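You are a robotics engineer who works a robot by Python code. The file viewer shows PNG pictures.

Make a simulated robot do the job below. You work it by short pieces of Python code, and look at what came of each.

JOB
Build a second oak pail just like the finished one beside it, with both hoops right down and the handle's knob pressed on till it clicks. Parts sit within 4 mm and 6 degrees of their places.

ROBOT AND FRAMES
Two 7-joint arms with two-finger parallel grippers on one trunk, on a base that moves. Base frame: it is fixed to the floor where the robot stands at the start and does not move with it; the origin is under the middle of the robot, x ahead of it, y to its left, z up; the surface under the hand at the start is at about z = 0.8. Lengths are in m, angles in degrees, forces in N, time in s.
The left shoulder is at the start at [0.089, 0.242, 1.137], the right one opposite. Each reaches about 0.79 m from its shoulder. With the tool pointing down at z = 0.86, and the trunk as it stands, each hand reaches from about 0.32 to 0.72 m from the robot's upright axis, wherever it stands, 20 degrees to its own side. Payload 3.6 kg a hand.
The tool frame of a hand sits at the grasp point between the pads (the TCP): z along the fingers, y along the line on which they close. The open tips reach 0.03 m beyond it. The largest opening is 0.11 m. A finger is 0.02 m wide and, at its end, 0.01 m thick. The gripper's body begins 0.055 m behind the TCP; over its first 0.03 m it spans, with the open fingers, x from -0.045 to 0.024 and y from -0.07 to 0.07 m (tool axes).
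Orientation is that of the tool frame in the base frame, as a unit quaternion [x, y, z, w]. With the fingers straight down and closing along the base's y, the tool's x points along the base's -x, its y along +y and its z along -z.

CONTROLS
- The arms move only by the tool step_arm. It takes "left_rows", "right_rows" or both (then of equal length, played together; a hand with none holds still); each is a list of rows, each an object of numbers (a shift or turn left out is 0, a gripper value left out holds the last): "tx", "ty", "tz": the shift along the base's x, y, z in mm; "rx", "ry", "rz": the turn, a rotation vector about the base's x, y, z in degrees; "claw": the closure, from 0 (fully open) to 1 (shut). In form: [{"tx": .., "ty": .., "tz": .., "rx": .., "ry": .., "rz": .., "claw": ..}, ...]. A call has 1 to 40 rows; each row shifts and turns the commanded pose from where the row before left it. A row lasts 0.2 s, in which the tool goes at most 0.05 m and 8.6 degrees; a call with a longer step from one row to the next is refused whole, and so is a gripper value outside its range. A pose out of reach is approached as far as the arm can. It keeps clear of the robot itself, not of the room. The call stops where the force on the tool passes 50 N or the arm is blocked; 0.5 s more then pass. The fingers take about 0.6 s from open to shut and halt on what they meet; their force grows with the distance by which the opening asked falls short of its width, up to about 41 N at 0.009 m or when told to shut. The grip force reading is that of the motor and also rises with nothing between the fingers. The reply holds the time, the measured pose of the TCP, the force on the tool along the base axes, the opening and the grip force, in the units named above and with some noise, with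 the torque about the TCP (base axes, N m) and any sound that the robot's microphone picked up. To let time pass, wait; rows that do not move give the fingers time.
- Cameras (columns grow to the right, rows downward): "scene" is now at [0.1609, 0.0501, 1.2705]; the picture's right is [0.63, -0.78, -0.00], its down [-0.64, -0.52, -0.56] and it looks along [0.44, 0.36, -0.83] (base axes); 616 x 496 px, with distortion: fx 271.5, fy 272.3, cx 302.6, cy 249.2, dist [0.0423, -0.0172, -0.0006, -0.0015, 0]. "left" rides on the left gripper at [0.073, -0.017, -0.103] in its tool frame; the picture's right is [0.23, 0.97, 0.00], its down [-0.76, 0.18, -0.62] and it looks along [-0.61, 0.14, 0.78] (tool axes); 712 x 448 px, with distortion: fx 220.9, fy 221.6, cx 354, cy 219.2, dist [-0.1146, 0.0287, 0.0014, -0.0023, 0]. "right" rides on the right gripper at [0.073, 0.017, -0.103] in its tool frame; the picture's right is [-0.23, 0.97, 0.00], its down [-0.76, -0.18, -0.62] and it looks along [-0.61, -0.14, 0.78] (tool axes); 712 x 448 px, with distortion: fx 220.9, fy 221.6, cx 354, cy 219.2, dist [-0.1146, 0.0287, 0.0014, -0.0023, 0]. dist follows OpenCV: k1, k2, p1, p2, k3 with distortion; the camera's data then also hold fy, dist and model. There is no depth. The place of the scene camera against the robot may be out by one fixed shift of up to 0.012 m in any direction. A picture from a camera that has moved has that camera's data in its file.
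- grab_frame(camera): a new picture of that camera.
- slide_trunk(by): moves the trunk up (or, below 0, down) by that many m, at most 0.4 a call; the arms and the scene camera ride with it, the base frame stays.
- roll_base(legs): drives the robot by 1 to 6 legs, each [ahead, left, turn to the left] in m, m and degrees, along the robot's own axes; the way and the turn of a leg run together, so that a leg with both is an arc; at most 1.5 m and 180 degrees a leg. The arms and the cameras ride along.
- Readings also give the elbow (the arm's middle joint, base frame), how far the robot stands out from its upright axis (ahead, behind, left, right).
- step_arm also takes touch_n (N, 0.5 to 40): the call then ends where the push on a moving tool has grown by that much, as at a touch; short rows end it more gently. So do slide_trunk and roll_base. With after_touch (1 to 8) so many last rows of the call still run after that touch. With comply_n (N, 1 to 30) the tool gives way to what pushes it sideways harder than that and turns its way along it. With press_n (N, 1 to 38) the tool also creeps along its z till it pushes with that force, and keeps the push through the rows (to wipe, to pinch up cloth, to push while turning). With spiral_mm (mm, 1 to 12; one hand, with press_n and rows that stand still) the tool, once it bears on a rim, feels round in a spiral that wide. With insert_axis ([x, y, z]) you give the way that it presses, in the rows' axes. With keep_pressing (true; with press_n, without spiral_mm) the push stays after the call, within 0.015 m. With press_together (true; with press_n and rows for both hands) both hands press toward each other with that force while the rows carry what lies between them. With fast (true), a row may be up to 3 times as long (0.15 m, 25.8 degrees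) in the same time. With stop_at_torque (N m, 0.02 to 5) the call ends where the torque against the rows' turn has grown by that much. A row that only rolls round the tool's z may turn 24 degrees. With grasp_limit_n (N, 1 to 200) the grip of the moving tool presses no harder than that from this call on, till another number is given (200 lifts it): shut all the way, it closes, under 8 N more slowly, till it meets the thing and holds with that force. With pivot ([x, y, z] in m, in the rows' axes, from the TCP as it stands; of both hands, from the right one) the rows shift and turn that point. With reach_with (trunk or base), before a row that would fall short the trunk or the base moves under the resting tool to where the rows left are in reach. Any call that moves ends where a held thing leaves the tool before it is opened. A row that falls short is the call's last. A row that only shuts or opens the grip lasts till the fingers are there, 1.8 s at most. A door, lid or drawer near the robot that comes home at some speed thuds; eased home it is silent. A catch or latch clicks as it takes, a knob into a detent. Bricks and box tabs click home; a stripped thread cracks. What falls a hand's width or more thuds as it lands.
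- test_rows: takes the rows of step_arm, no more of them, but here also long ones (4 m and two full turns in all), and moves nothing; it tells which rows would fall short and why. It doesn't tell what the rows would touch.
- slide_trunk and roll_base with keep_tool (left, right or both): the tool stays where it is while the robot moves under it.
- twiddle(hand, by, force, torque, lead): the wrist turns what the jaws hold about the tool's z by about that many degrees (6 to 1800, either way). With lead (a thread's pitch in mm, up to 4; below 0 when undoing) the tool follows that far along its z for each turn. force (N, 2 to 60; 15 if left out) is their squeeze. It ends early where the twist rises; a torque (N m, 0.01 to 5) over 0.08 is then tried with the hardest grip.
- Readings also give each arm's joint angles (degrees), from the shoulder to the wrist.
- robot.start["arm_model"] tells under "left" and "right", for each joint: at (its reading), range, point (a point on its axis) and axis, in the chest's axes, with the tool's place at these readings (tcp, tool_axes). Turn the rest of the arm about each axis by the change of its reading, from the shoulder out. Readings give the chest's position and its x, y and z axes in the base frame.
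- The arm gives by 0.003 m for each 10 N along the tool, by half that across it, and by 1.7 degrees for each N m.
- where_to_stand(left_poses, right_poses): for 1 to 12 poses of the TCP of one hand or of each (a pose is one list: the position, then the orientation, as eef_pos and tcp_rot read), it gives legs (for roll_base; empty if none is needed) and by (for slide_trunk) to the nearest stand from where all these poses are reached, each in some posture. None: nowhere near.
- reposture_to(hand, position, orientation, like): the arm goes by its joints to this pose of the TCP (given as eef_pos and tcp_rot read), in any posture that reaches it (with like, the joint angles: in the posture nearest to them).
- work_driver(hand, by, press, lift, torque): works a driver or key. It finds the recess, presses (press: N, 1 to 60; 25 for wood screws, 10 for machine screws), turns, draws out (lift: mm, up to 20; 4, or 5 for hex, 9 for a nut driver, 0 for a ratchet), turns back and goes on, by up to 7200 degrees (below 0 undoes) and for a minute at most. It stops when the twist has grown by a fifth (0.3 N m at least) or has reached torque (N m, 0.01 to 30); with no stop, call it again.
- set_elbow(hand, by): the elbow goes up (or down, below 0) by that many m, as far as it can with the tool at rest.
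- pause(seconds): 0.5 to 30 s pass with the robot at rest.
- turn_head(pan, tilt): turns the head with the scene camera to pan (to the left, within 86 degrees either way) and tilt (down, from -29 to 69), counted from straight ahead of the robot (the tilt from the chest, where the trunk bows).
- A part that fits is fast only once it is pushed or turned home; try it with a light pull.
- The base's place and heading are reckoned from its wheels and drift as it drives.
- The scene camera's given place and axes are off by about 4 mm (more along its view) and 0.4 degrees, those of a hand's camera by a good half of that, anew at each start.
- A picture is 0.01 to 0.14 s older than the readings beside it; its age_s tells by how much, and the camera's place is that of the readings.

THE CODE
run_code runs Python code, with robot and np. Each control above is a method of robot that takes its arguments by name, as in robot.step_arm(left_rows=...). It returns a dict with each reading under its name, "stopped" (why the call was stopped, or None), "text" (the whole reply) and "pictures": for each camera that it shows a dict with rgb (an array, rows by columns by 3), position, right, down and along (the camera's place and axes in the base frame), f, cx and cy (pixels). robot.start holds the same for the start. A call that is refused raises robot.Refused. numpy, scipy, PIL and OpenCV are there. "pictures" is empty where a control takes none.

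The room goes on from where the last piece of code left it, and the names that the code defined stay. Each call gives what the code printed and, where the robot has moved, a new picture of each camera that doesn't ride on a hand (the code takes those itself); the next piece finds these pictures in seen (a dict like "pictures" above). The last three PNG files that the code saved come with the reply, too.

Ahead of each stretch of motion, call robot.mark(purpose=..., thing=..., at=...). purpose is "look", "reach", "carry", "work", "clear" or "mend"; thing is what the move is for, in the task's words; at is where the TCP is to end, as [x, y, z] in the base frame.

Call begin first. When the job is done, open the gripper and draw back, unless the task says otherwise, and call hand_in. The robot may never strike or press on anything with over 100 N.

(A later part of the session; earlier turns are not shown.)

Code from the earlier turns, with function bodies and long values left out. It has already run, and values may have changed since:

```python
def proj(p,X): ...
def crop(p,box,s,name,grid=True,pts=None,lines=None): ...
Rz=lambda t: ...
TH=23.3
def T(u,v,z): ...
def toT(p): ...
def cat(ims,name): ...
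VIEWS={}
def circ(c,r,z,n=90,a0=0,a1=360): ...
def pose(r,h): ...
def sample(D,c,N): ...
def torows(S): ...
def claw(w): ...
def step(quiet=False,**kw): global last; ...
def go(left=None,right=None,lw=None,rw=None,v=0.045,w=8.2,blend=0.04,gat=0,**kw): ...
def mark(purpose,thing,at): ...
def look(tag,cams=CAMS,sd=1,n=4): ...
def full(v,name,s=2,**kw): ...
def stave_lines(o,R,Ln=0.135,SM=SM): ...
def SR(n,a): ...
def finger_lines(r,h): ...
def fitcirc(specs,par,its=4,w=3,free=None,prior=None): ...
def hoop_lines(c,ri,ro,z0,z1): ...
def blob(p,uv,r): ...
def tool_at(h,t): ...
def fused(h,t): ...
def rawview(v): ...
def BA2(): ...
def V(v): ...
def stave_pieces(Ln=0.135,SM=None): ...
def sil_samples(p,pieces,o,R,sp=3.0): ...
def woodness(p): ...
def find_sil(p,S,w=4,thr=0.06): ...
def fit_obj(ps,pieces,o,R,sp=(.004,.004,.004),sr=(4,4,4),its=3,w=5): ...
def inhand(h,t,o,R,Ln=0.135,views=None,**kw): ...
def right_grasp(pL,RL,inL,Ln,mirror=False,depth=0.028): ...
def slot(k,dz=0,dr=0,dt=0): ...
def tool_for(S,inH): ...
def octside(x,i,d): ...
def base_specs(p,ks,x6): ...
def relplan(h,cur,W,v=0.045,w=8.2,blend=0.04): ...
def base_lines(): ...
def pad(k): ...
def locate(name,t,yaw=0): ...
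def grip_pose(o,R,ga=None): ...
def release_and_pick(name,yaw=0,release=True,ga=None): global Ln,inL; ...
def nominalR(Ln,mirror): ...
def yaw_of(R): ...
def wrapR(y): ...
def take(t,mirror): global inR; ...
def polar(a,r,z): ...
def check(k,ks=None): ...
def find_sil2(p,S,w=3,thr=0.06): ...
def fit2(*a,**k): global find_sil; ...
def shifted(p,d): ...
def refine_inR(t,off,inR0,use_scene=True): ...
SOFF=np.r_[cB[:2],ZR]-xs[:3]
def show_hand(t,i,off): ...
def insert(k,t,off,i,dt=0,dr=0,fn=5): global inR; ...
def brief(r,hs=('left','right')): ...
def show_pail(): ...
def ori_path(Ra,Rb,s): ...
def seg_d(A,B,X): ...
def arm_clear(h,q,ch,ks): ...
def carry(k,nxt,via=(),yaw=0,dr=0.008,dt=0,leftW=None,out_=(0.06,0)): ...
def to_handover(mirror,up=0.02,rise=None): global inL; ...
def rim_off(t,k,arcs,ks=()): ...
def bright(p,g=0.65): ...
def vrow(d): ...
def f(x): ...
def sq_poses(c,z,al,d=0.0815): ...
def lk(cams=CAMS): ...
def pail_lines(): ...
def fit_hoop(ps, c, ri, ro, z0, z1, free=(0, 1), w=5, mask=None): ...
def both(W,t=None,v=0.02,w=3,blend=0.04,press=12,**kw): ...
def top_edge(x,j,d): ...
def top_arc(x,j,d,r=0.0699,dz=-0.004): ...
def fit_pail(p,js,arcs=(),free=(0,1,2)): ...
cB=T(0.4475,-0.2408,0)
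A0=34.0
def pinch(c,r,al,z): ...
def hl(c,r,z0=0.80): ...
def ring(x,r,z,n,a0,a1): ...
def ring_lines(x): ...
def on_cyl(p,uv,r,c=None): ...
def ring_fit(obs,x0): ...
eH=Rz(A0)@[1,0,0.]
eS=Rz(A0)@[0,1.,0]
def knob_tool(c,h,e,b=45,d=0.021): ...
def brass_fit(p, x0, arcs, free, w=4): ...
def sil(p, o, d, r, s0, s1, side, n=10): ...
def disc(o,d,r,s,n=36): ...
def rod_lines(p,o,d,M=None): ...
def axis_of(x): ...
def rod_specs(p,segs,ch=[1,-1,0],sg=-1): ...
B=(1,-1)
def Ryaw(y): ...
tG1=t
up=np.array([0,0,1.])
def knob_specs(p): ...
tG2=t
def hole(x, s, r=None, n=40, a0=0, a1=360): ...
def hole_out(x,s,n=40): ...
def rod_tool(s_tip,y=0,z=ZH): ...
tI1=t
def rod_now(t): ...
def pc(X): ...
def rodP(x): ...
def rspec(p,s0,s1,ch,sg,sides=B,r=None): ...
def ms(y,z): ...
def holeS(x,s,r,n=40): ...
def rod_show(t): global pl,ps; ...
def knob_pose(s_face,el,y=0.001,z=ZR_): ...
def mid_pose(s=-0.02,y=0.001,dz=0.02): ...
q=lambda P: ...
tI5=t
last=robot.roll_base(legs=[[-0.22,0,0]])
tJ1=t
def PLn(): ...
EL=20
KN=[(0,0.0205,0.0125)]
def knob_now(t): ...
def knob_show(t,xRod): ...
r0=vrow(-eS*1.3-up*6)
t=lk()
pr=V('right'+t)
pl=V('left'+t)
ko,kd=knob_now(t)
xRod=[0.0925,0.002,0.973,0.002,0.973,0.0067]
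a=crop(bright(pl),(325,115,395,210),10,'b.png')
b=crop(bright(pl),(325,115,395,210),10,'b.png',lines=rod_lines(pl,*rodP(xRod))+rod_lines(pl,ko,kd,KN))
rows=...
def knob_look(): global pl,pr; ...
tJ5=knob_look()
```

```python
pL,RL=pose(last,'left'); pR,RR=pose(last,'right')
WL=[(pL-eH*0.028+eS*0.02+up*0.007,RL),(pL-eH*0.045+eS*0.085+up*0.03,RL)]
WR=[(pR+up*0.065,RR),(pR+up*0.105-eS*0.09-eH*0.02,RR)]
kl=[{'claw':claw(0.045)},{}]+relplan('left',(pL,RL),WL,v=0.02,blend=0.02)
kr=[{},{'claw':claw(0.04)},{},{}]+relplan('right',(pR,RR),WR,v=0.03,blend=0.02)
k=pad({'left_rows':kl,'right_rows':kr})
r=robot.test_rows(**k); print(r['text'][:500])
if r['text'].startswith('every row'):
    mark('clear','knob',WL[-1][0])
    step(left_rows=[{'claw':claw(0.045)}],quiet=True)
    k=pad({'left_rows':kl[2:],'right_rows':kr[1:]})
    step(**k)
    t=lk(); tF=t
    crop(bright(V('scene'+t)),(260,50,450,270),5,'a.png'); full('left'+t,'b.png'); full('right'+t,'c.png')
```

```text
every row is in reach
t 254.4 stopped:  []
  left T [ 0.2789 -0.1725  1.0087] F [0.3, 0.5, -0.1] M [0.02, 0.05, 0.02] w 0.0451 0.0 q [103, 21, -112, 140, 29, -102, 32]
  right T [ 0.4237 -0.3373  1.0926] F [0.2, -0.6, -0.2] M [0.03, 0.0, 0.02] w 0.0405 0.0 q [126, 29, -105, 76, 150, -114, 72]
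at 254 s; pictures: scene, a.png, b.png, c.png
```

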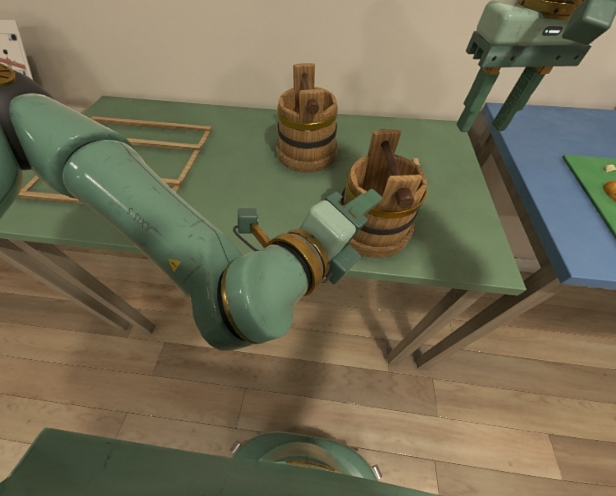

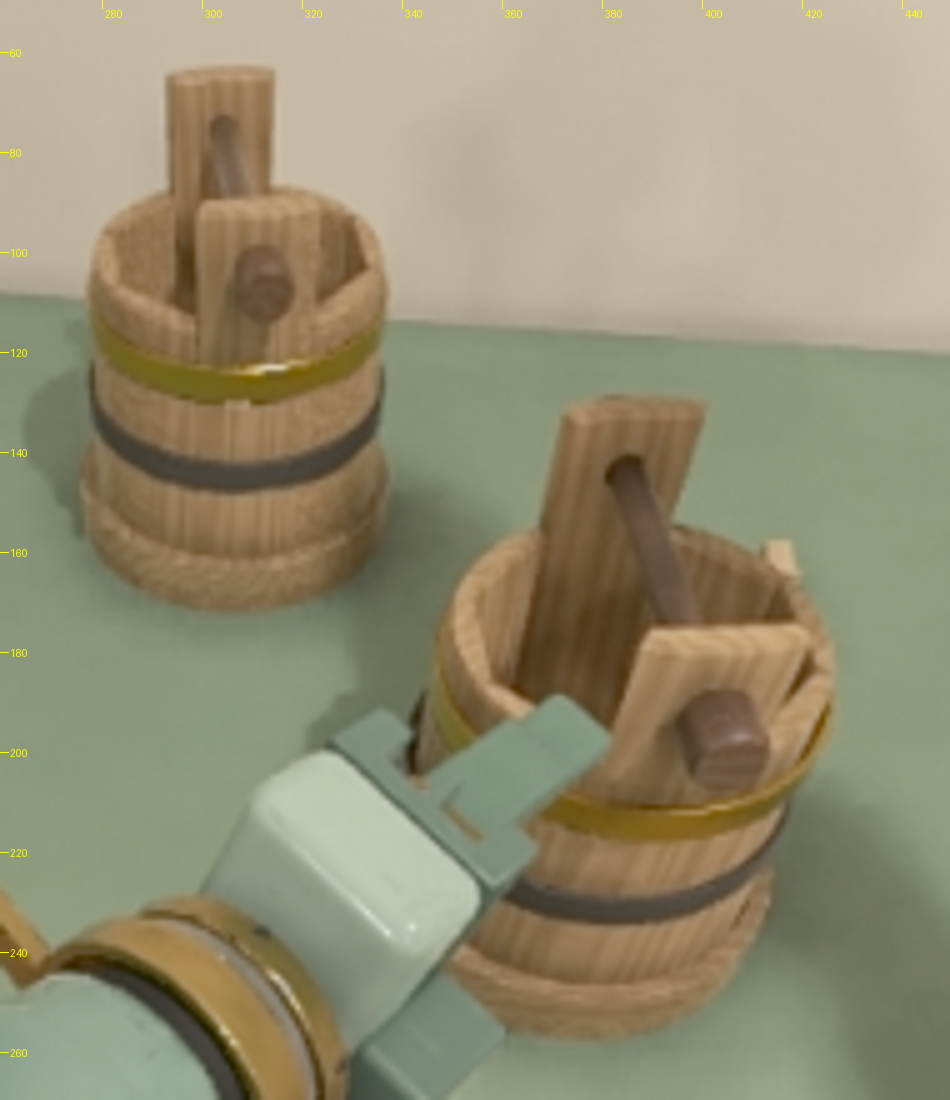

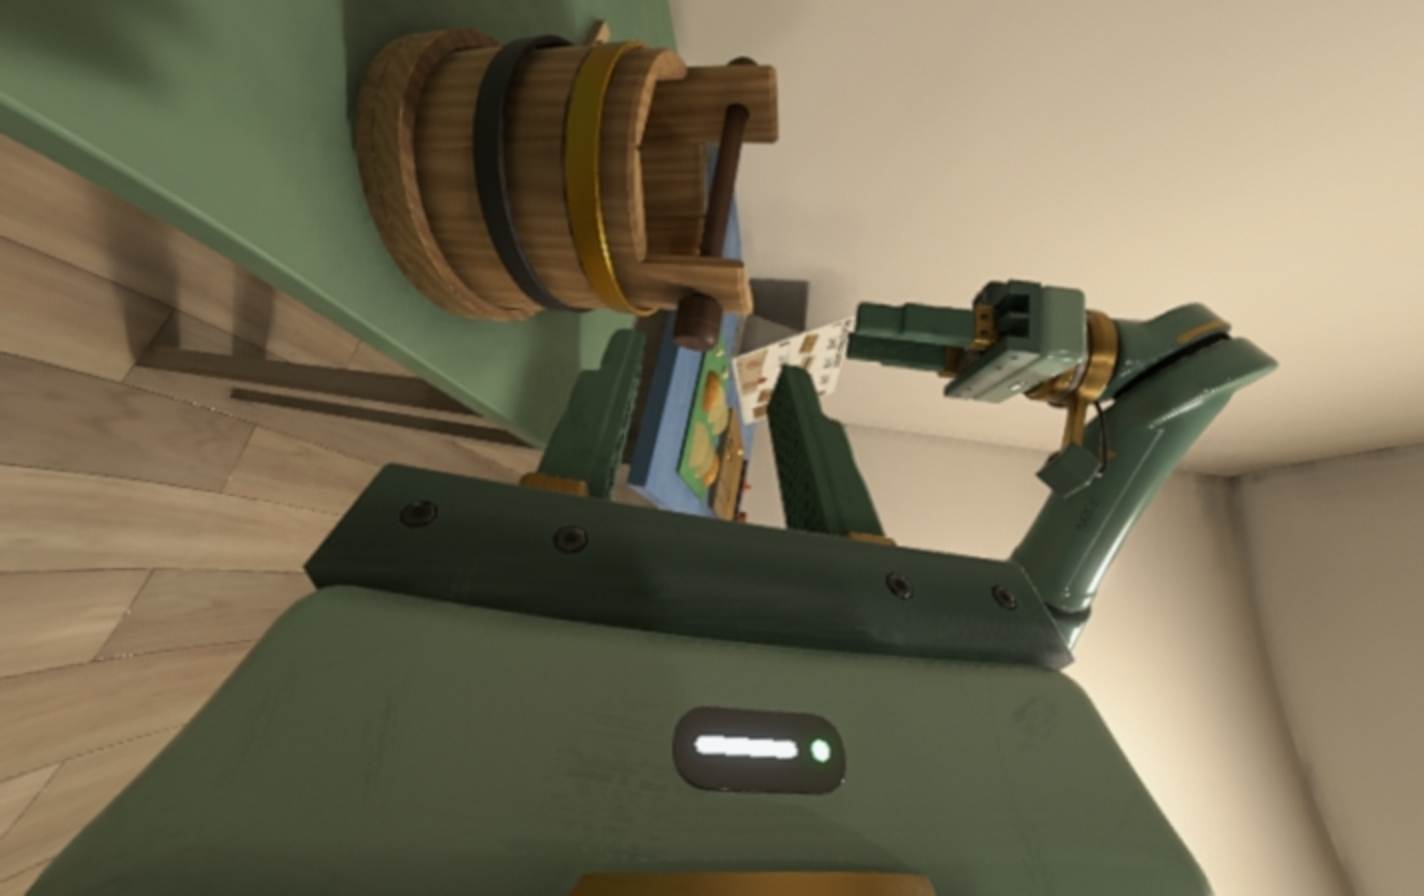

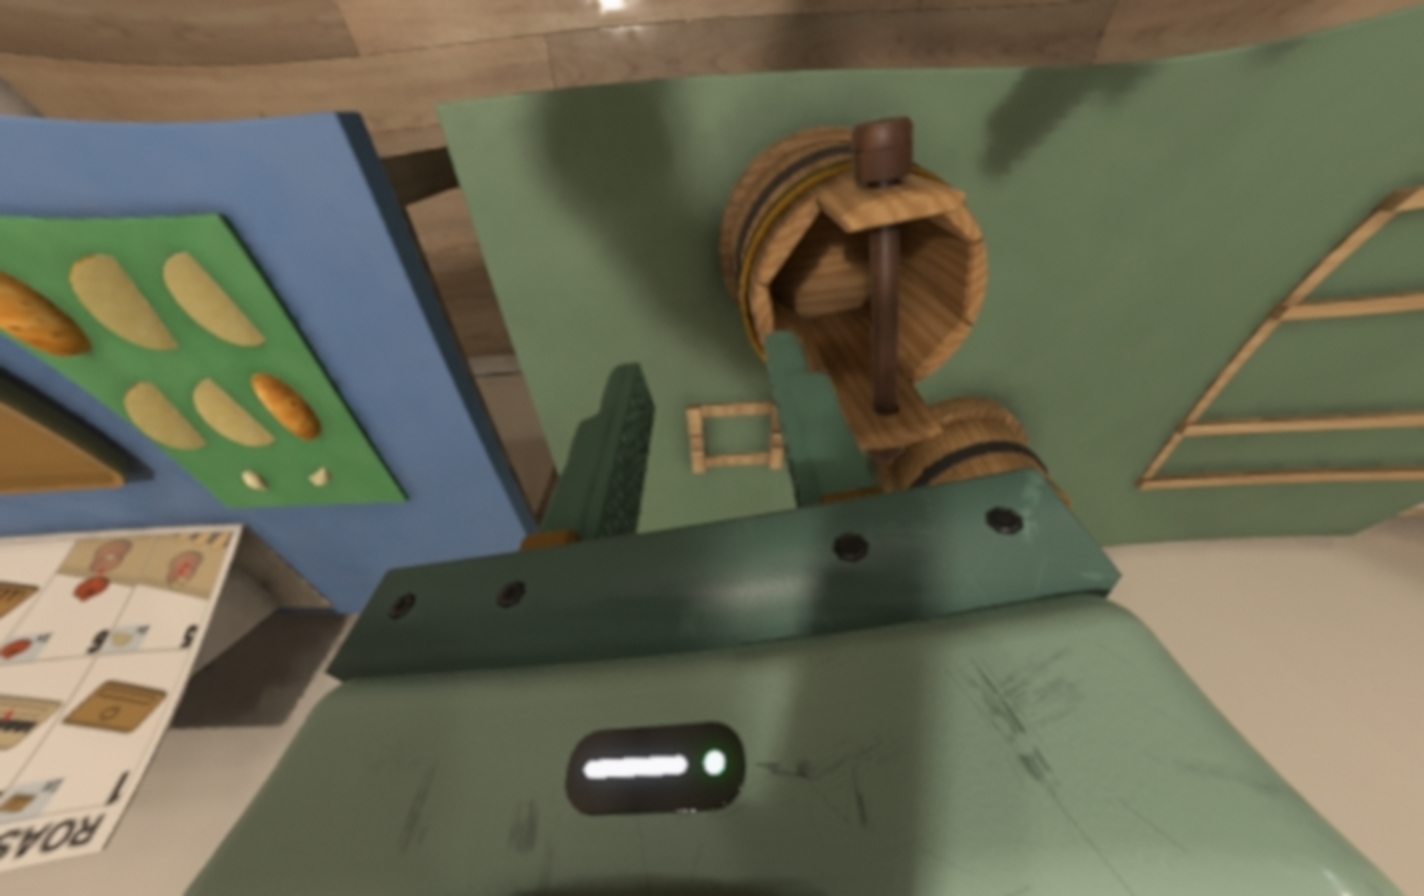

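```python
def hoop_heights(ps_,c,name):
    S=[]
    for p in ps_:
        d=p['position'][:2]-c[:2]; az=np.degrees(np.arctan2(d[1],d[0])); h=min(55,np.degrees(np.arccos(0.086/np.linalg.norm(d)))-12)
        ar=lambda r,zi,dz,az=az,h=h:(lambda x,dd:circ(x,r,(x[zi] if zi else 0)+dz+dd,30,az-h,az+h))
        S+=[(p,ar(0.086,0,0.80),[1,-1,0],1),(p,ar(0.078,2,0),[1,0,-1],-1),(p,ar(0.075,2,0.014),[1,0,-1],1),(p,ar(0.075,3,0),[0,1,-1.6],1),(p,ar(0.072,3,0.014),[0,1,-1.6],-1)]
        S+=[(p,lambda x,dd,sd=sd,p=p:sil(p,np.r_[x[:2],0],up,0.086+dd,0.805,0.825,sd,10),[1,-1,0],-1) for sd in B]
    x,m,n=fitcirc(S,[c[0],c[1],0.868,0.913],w=4,its=6); print(name,toT([x[0],x[1],0]).round(4),'black',x[2].round(4),'brass',x[3].round(4),round(m,2),n); return x
sF=shifted(V('scene'+tF),SOFF); sJ=shifted(V('scene'+tJ1),SOFF)
xn=hoop_heights([V('left'+tF),V('left'+tJ1),sJ],cB,'new')
xf=hoop_heights([shifted(V('scene'+tG1),SOFF),V('left'+tG1),V('left'+tG2),V('right'+tI1)],T(0.701,-0.06,0),'finished')
def hoopL(x): return [circ(x,0.078,x[2]),circ(x,0.078,x[2]+.014),circ(x,0.075,x[3]),circ(x,0.075,x[3]+.014),circ(x,0.086,0.8),circ(x,0.070,0.946)]
p=V('left'+tF); kn=lambda p,x,e:rod_lines(p,np.r_[x[:2],0.9735]-e*0.0725,-e,KN)+rod_lines(p,np.r_[x[:2],0.9735]+e*0.0725,e,KN)
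crop(bright(p),(170,0,400,190),6,'a.png',lines=hoopL(xn)+kn(p,xn,eH))
p=V('right'+tF); crop(bright(p),(345,45,510,250),5,'b.png',lines=hoopL(xn)+kn(p,xn,eH))
eF=Rz(TH+10.7)@[1.,0,0]
p=shifted(V('scene'+tG1),SOFF); a=crop(bright(p),(250,100,340,240),6,'c.png',lines=hoopL(xf)+kn(p,xf,eF))
p=V('left'+tI1); b=crop(bright(p),(540,0,712,210),4,'c.png',lines=hoopL(xf)+kn(p,xf,eF)); cat([a,b],'c.png')
```

```text
new [ 0.4486 -0.2387  0.    ] black 0.8669 brass 0.9153 0.5 500
finished [ 0.701  -0.0562  0.    ] black 0.8678 brass 0.9147 0.4 524
at 254 s; pictures: a.png, b.png, c.png
```

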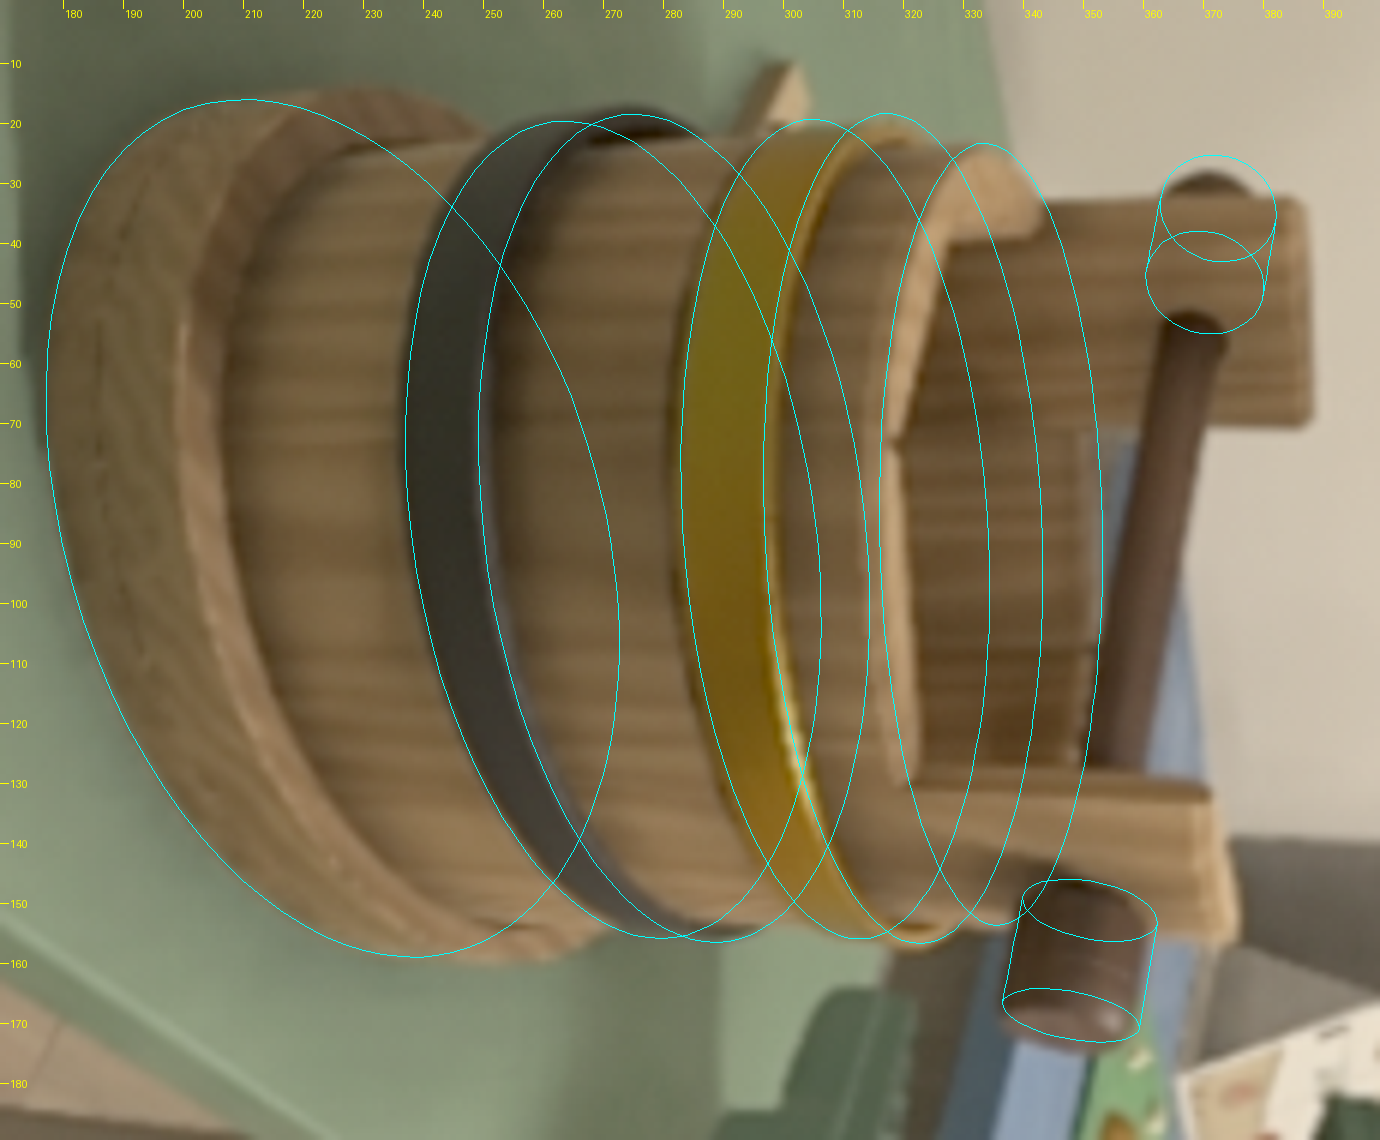

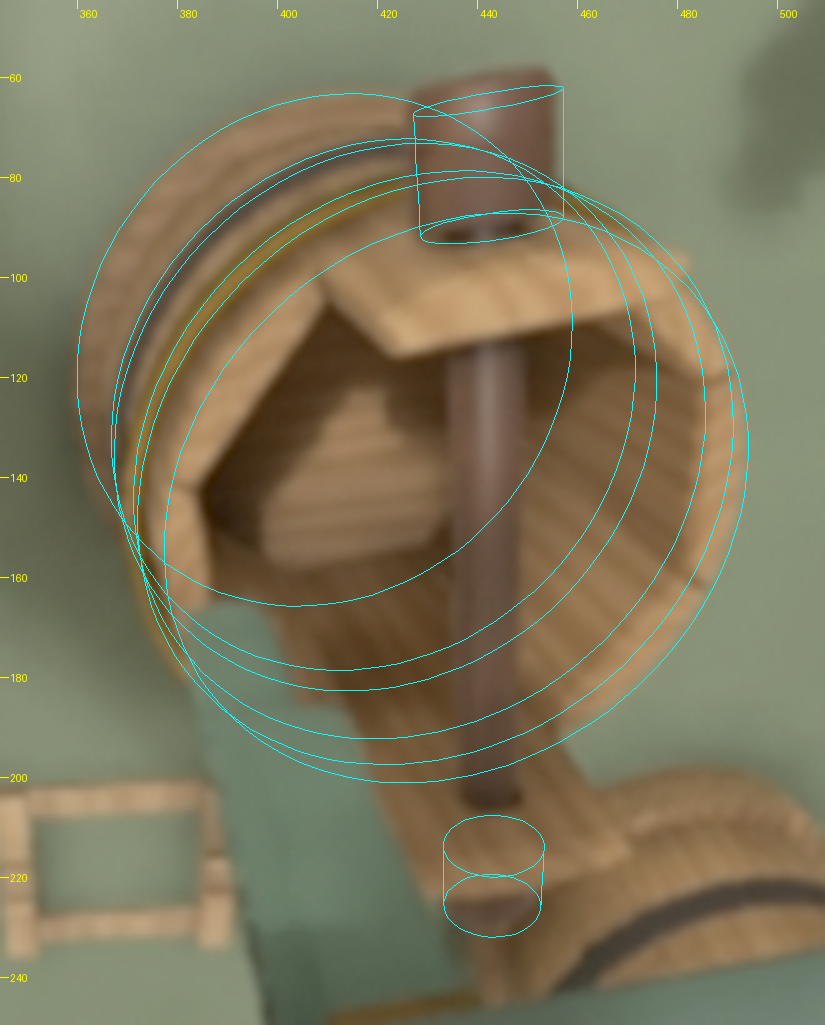

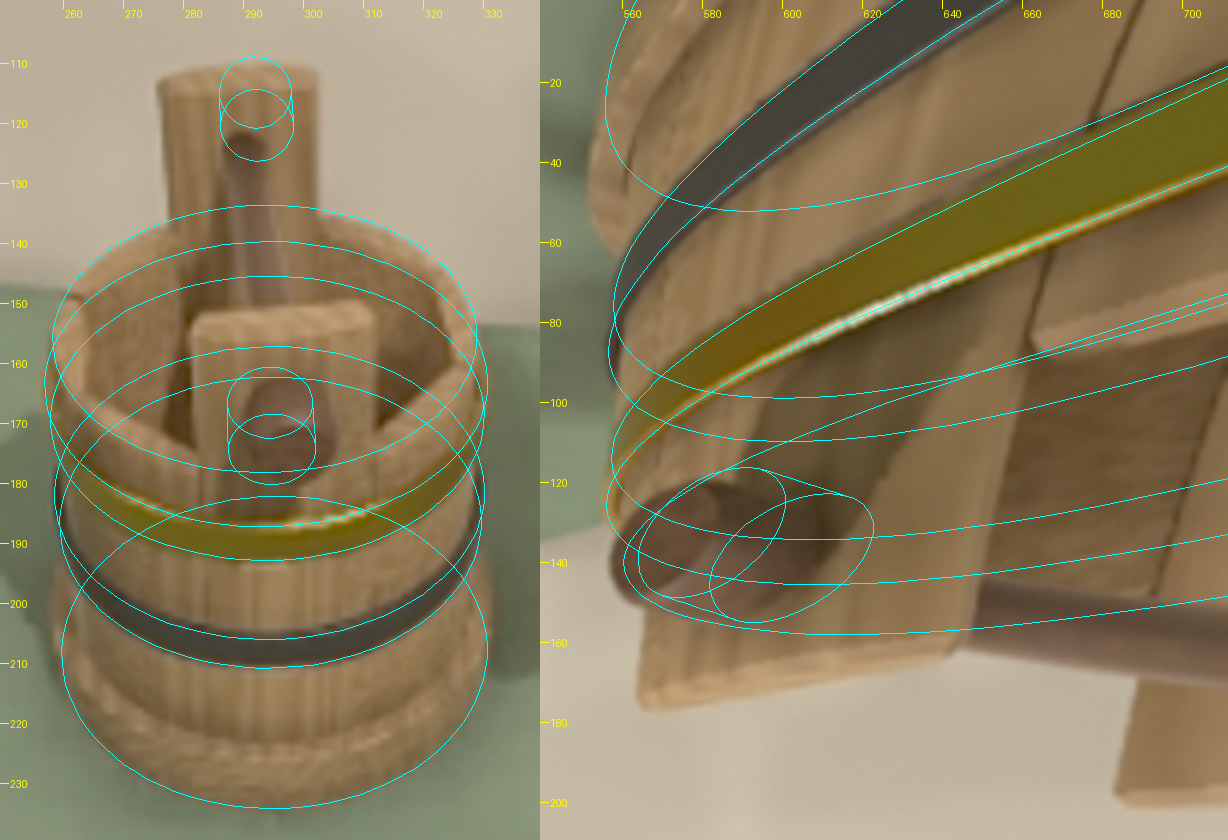

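```python
def base_fit(p,c):
    d=p['position'][:2]-c[:2]; az=np.degrees(np.arctan2(d[1],d[0])); h=np.degrees(np.arccos(0.086/np.linalg.norm(d)))-3
    S=[(p,lambda x,dd:circ(x,x[2]+dd,0.8,50,az-h,az+h),[1,-1,0],-1)]+[(p,lambda x,dd,sd=sd:sil(p,np.r_[x[:2],0],up,x[2]+dd,0.803,0.827,sd,14),[1,-1,0],-1) for sd in B]
    return fitcirc(S,[c[0],c[1],0.0865],free=[0,1],w=3,its=5)
for nm,p in [('leftF',V('left'+tF)),('rightF',V('right'+tF)),('leftJ1',V('left'+tJ1)),('sceneJ1',sJ),('rightJ5',V('right'+tJ5))]:
    x,m,n=base_fit(p,cB); print(nm,pc([x[0],x[1],0]),round(m,2),n,'cam',pc(p['position']))
# overlay with handle centred on cB
M=[(0,0.020,0.0125),(0.020,0.165,0.0067),(0.165,0.185,0.0125)]
oC=np.r_[cB[:2],0.9733]+eH*0.0925+eS*0.001
p=V('right'+tF); a=crop(bright(p),(395,50,495,240),5,'a.png',lines=rod_lines(p,oC,-eH,M)+pail_lines())
p=V('left'+tF); b=crop(bright(p),(300,10,400,190),5,'a.png',lines=rod_lines(p,oC,-eH,M)+pail_lines())
p=sF; c=crop(bright(p),(365,120,430,215),9,'a.png',lines=rod_lines(p,oC,-eH,M)+pail_lines()); cat([a,b,c],'a.png')
p=V('left'+tI5); crop(bright(p),(250,0,440,180),6,'b.png',lines=rod_lines(p,oC,-eH,M)+pail_lines())
# views of the finished pail's handle ends
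cF=np.r_[xf[:2],0.974]; eF=Rz(TH+14)@[1.,0,0]
for sgn in (-1,1):
    X=cF+sgn*eF*0.08; out=[]
    for v in VIEWS:
        if VIEWS[v][1]=='scene': continue
        p=V(v); uv=proj(p,X[None])[0]; d=p['position']-X; D=np.linalg.norm(d)
        if 15<uv[0]<697 and 15<uv[1]<433 and not (uv[1]>235 and 140<uv[0]<580): out.append((round(abs(d@eF)/D+D,2),v,uv.round().tolist(),round(D,2),VIEWS[v][2]))
    print(sgn,sorted(out)[:6])
```

```text
leftF [0.0019 0.0013 0.    ] 0.21 78 cam [-0.1736  0.2231  1.0344]
rightF [0.0012 0.002  0.    ] 0.2 78 cam [-0.1153 -0.0724  1.1937]
leftJ1 [0.001  0.0003 0.    ] 0.2 78 cam [-0.2048  0.3053  1.0752]
sceneJ1 [0.0025 0.0018 0.    ] 0.1 78 cam [-0.3935  0.1784  1.2833]
rightJ5 [0.0025 0.0027 0.    ] 0.1 39 cam [-0.0956  0.018   1.0891]
-1 [(np.float64(0.38), 'right73', [590.0, 70.0], np.float64(0.17), 2), (np.float64(0.52), 'right74', [567.0, 123.0], np.float64(0.17), 2), (np.float64(0.99), 'left73', [586.0, 140.0], np.float64(0.26), 2), (np.float64(0.99), 'left74', [585.0, 140.0], np.float64(0.26), 2), (np.float64(0.99), 'left75', [585.0, 140.0], np.float64(0.26), 2), (np.float64(0.99), 'left76', [586.0, 140.0], np.float64(0.26), 2)]
1 [(np.float64(0.95), 'left1', [48.0, 286.0], np.float64(0.66), 1), (np.float64(1.33), 'right11', [689.0, 285.0], np.float64(0.38), 1), (np.float64(1.33), 'right14', [674.0, 268.0], np.float64(0.38), 1), (np.float64(1.4), 'right47', [126.0, 299.0], np.float64(0.53), 1), (np.float64(1.41), 'right46', [89.0, 339.0], np.float64(0.51), 1), (np.float64(1.42), 'right45', [98.0, 323.0], np.float64(0.52), 1)]
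at 254 s; pictures: a.png, b.png
```

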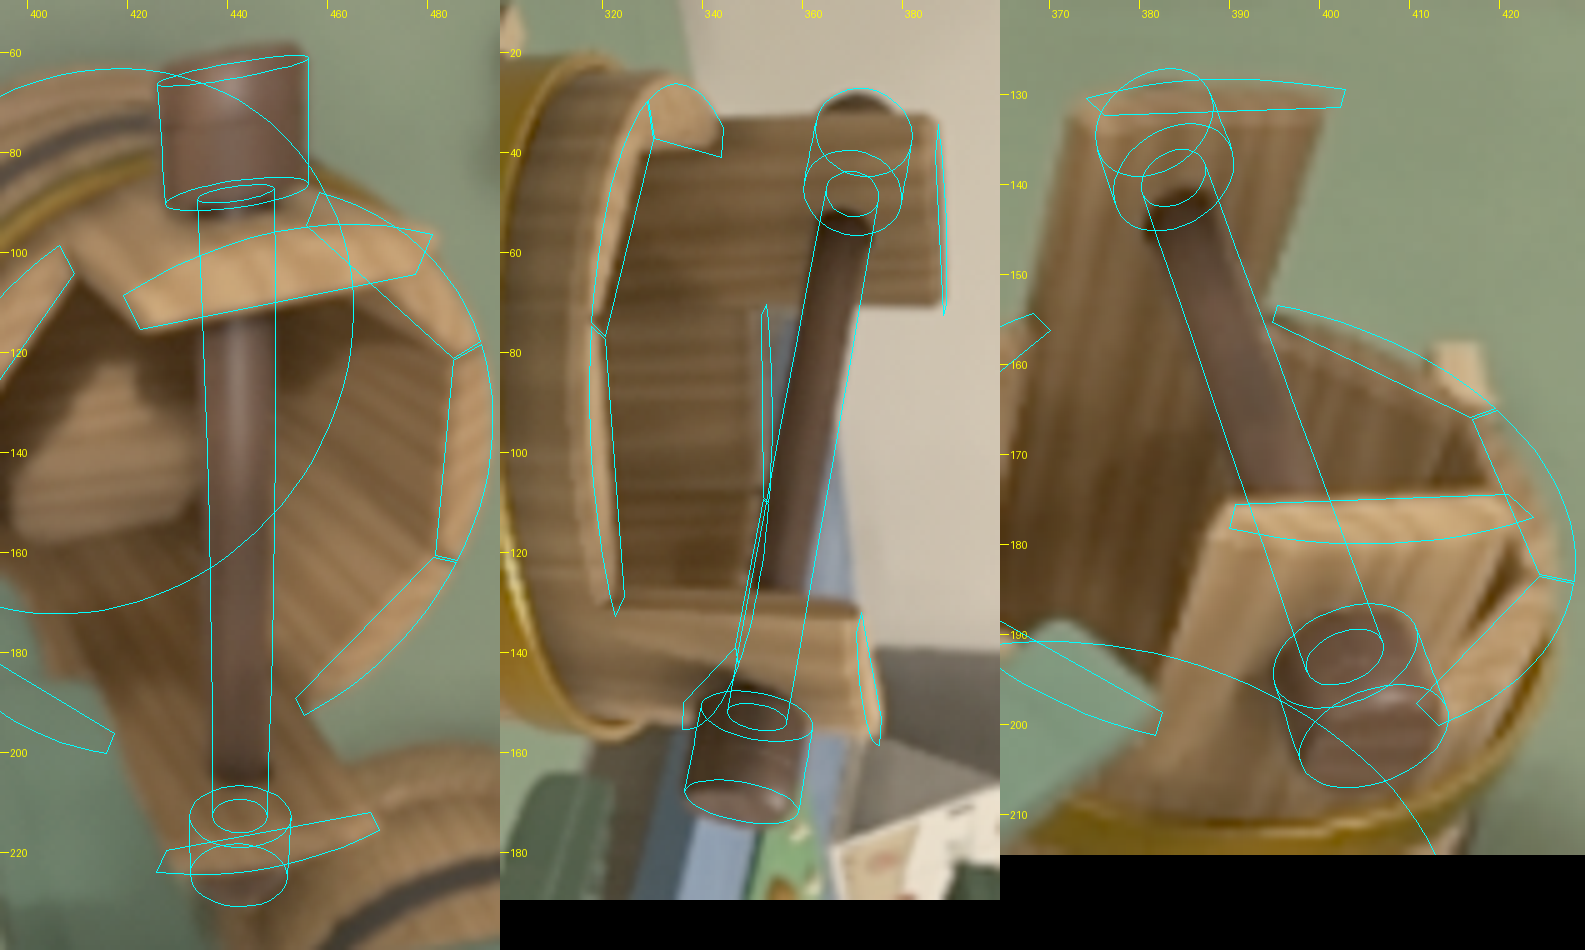

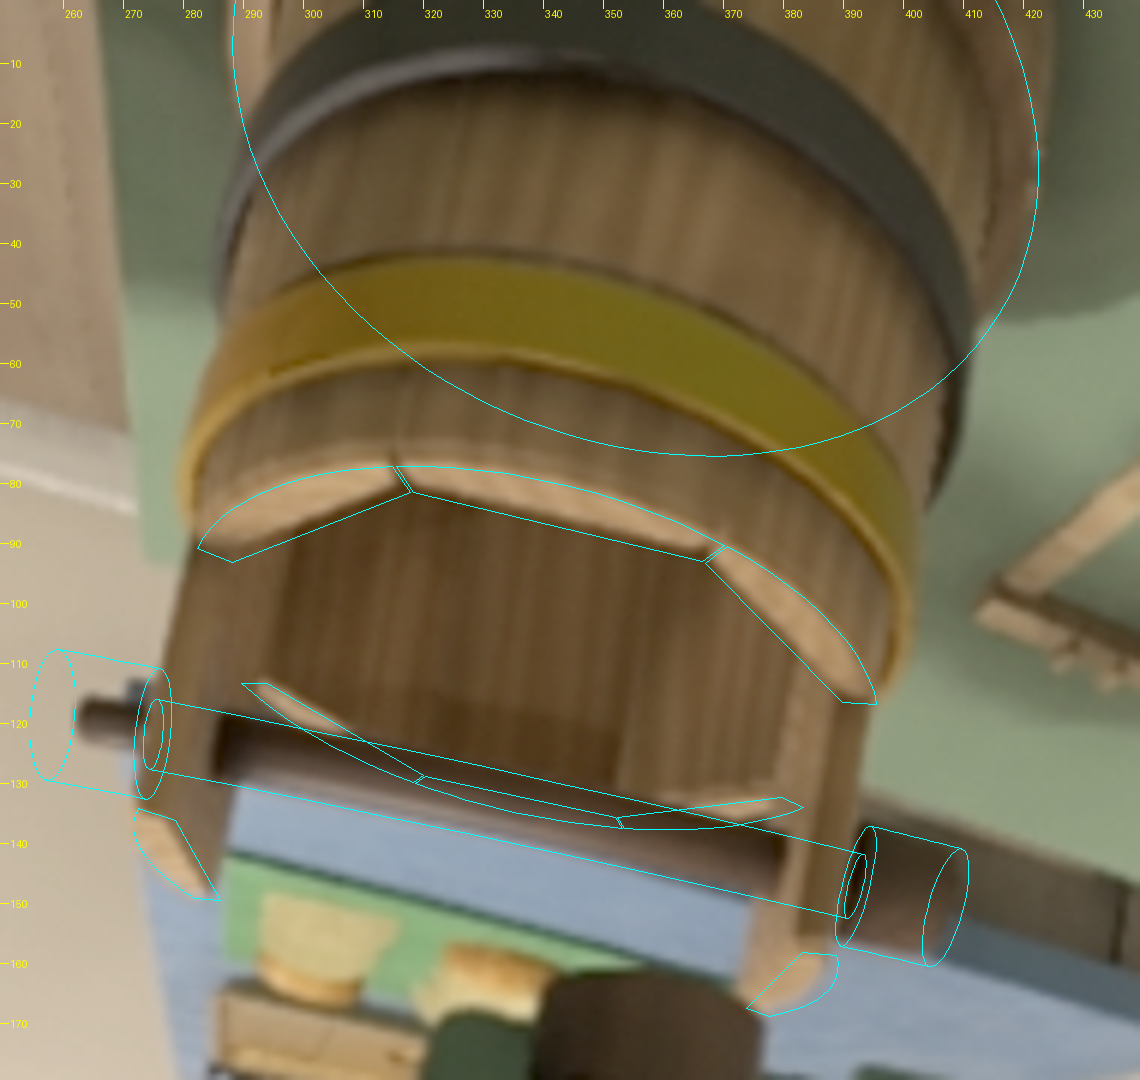

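```python
def pail_model(c,az):
    Ls=[circ(c,0.086,0.829),circ(c,0.086,0.8)]
    for L_ in pail_lines()[1:]: Ls.append((L_-np.r_[cB[:2],0])@Rz(az-A0).T+np.r_[c[:2],0])
    return Ls
for nm,p in [('right73',V('right73')),('right74',V('right74')),('sceneG1',shifted(V('scene'+tG1),SOFF)),('sceneF',sF),('leftG1',V('left'+tG1))]:
    x,m,n=base_fit(p,xf); print(nm,toT([x[0],x[1],0]),round(m,2),n)
p=V('right73'); x,m,n=base_fit(p,xf)
oF=np.r_[x[:2],0.974]+eF*0.0925
crop(bright(p),(380,20,712,260),4,'a.png',lines=pail_model(x,TH+14)+rod_lines(p,oF,-eF,M))
crop(bright(p),(520,30,680,170),8,'b.png')
p=V('right'+tF); crop(bright(p),(395,50,495,130),12,'c.png')
```

```text
right73 [ 0.701  -0.0561  0.    ] 0.2 78
right74 [ 0.7009 -0.0554  0.    ] 0.29 78
sceneG1 [ 0.7016 -0.0556  0.    ] 0.2 78
sceneF [ 0.7017 -0.0542  0.    ] 0.21 78
leftG1 [ 0.7006 -0.0584  0.    ] 0.2 38
at 254 s; pictures: a.png, b.png, c.png
```

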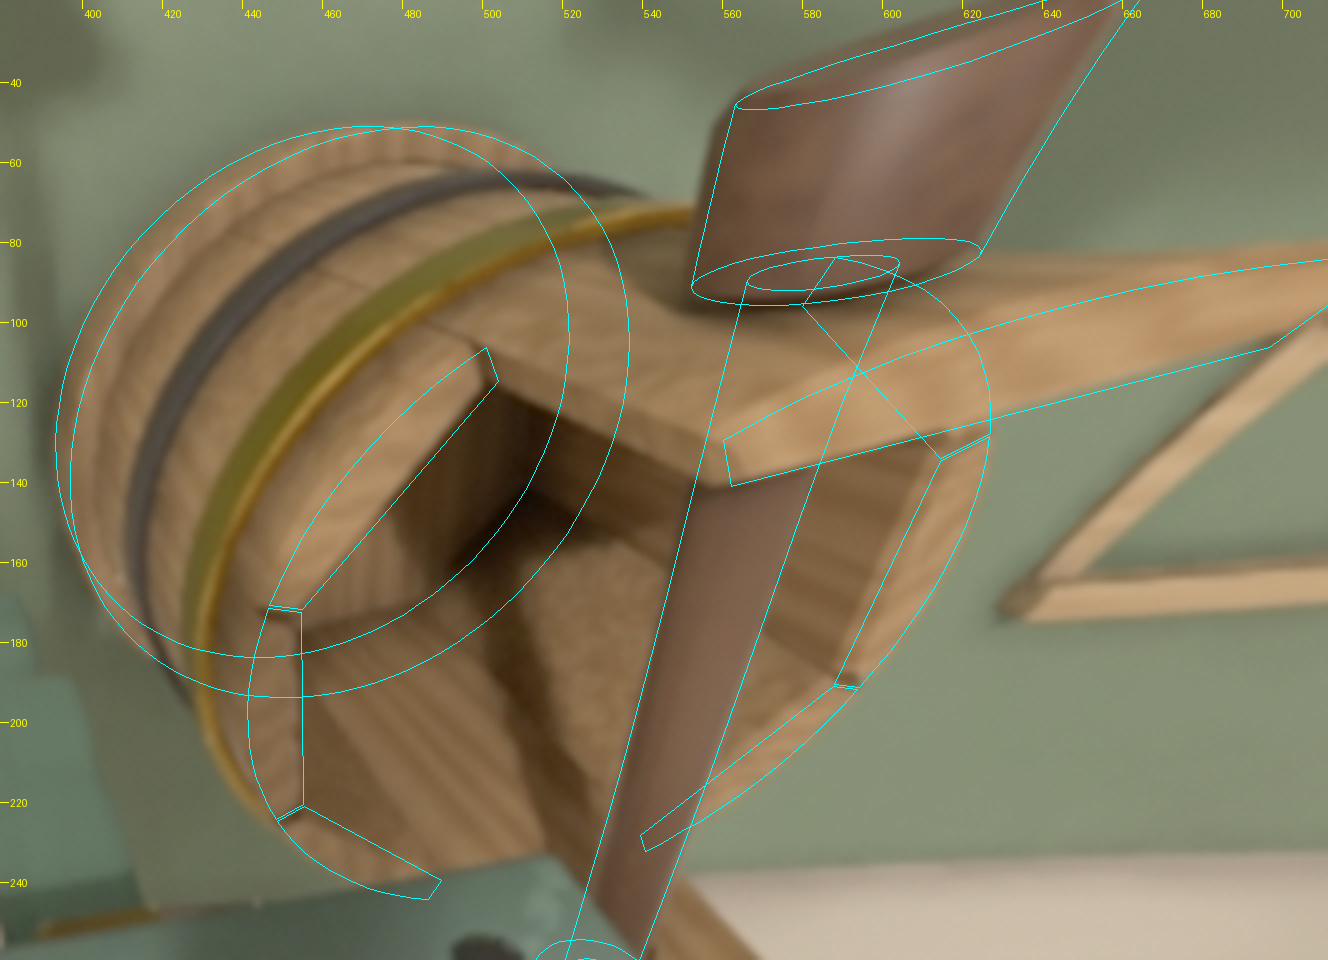

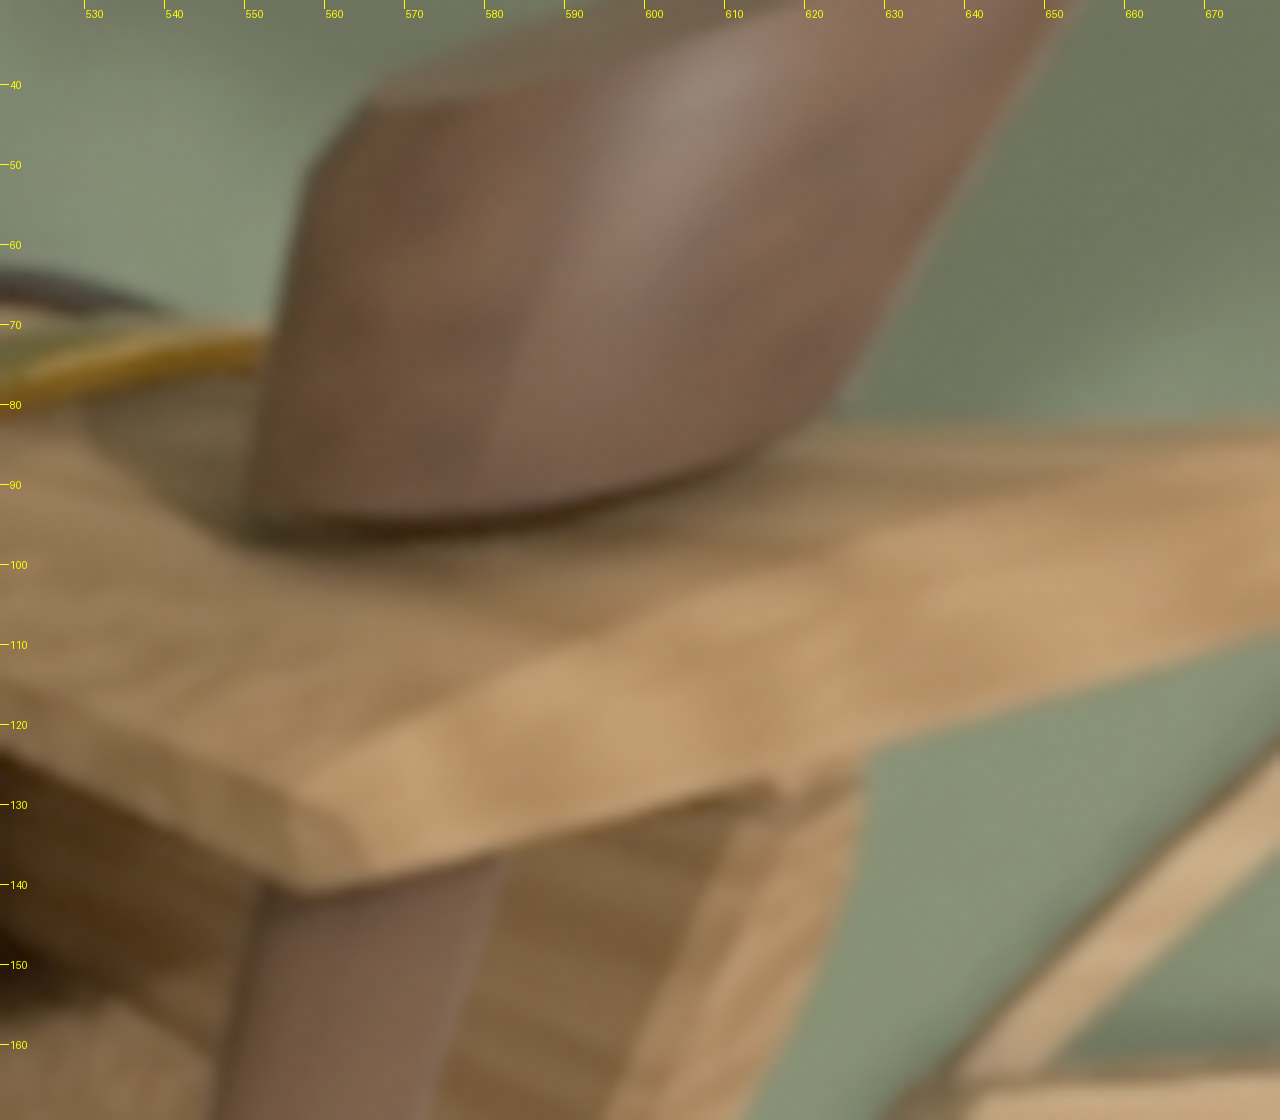

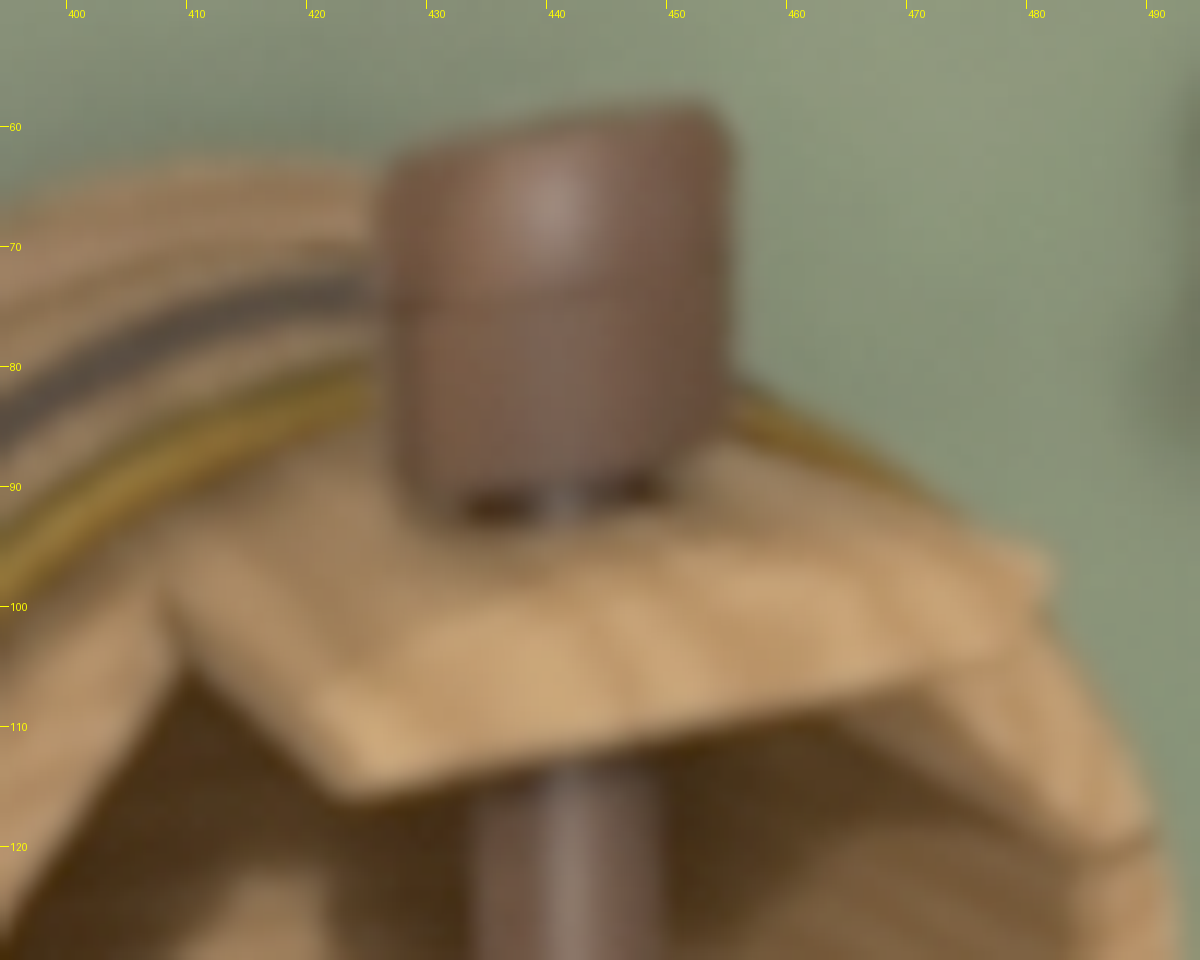

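Request:
hand_in()

```text
Handed in.
```

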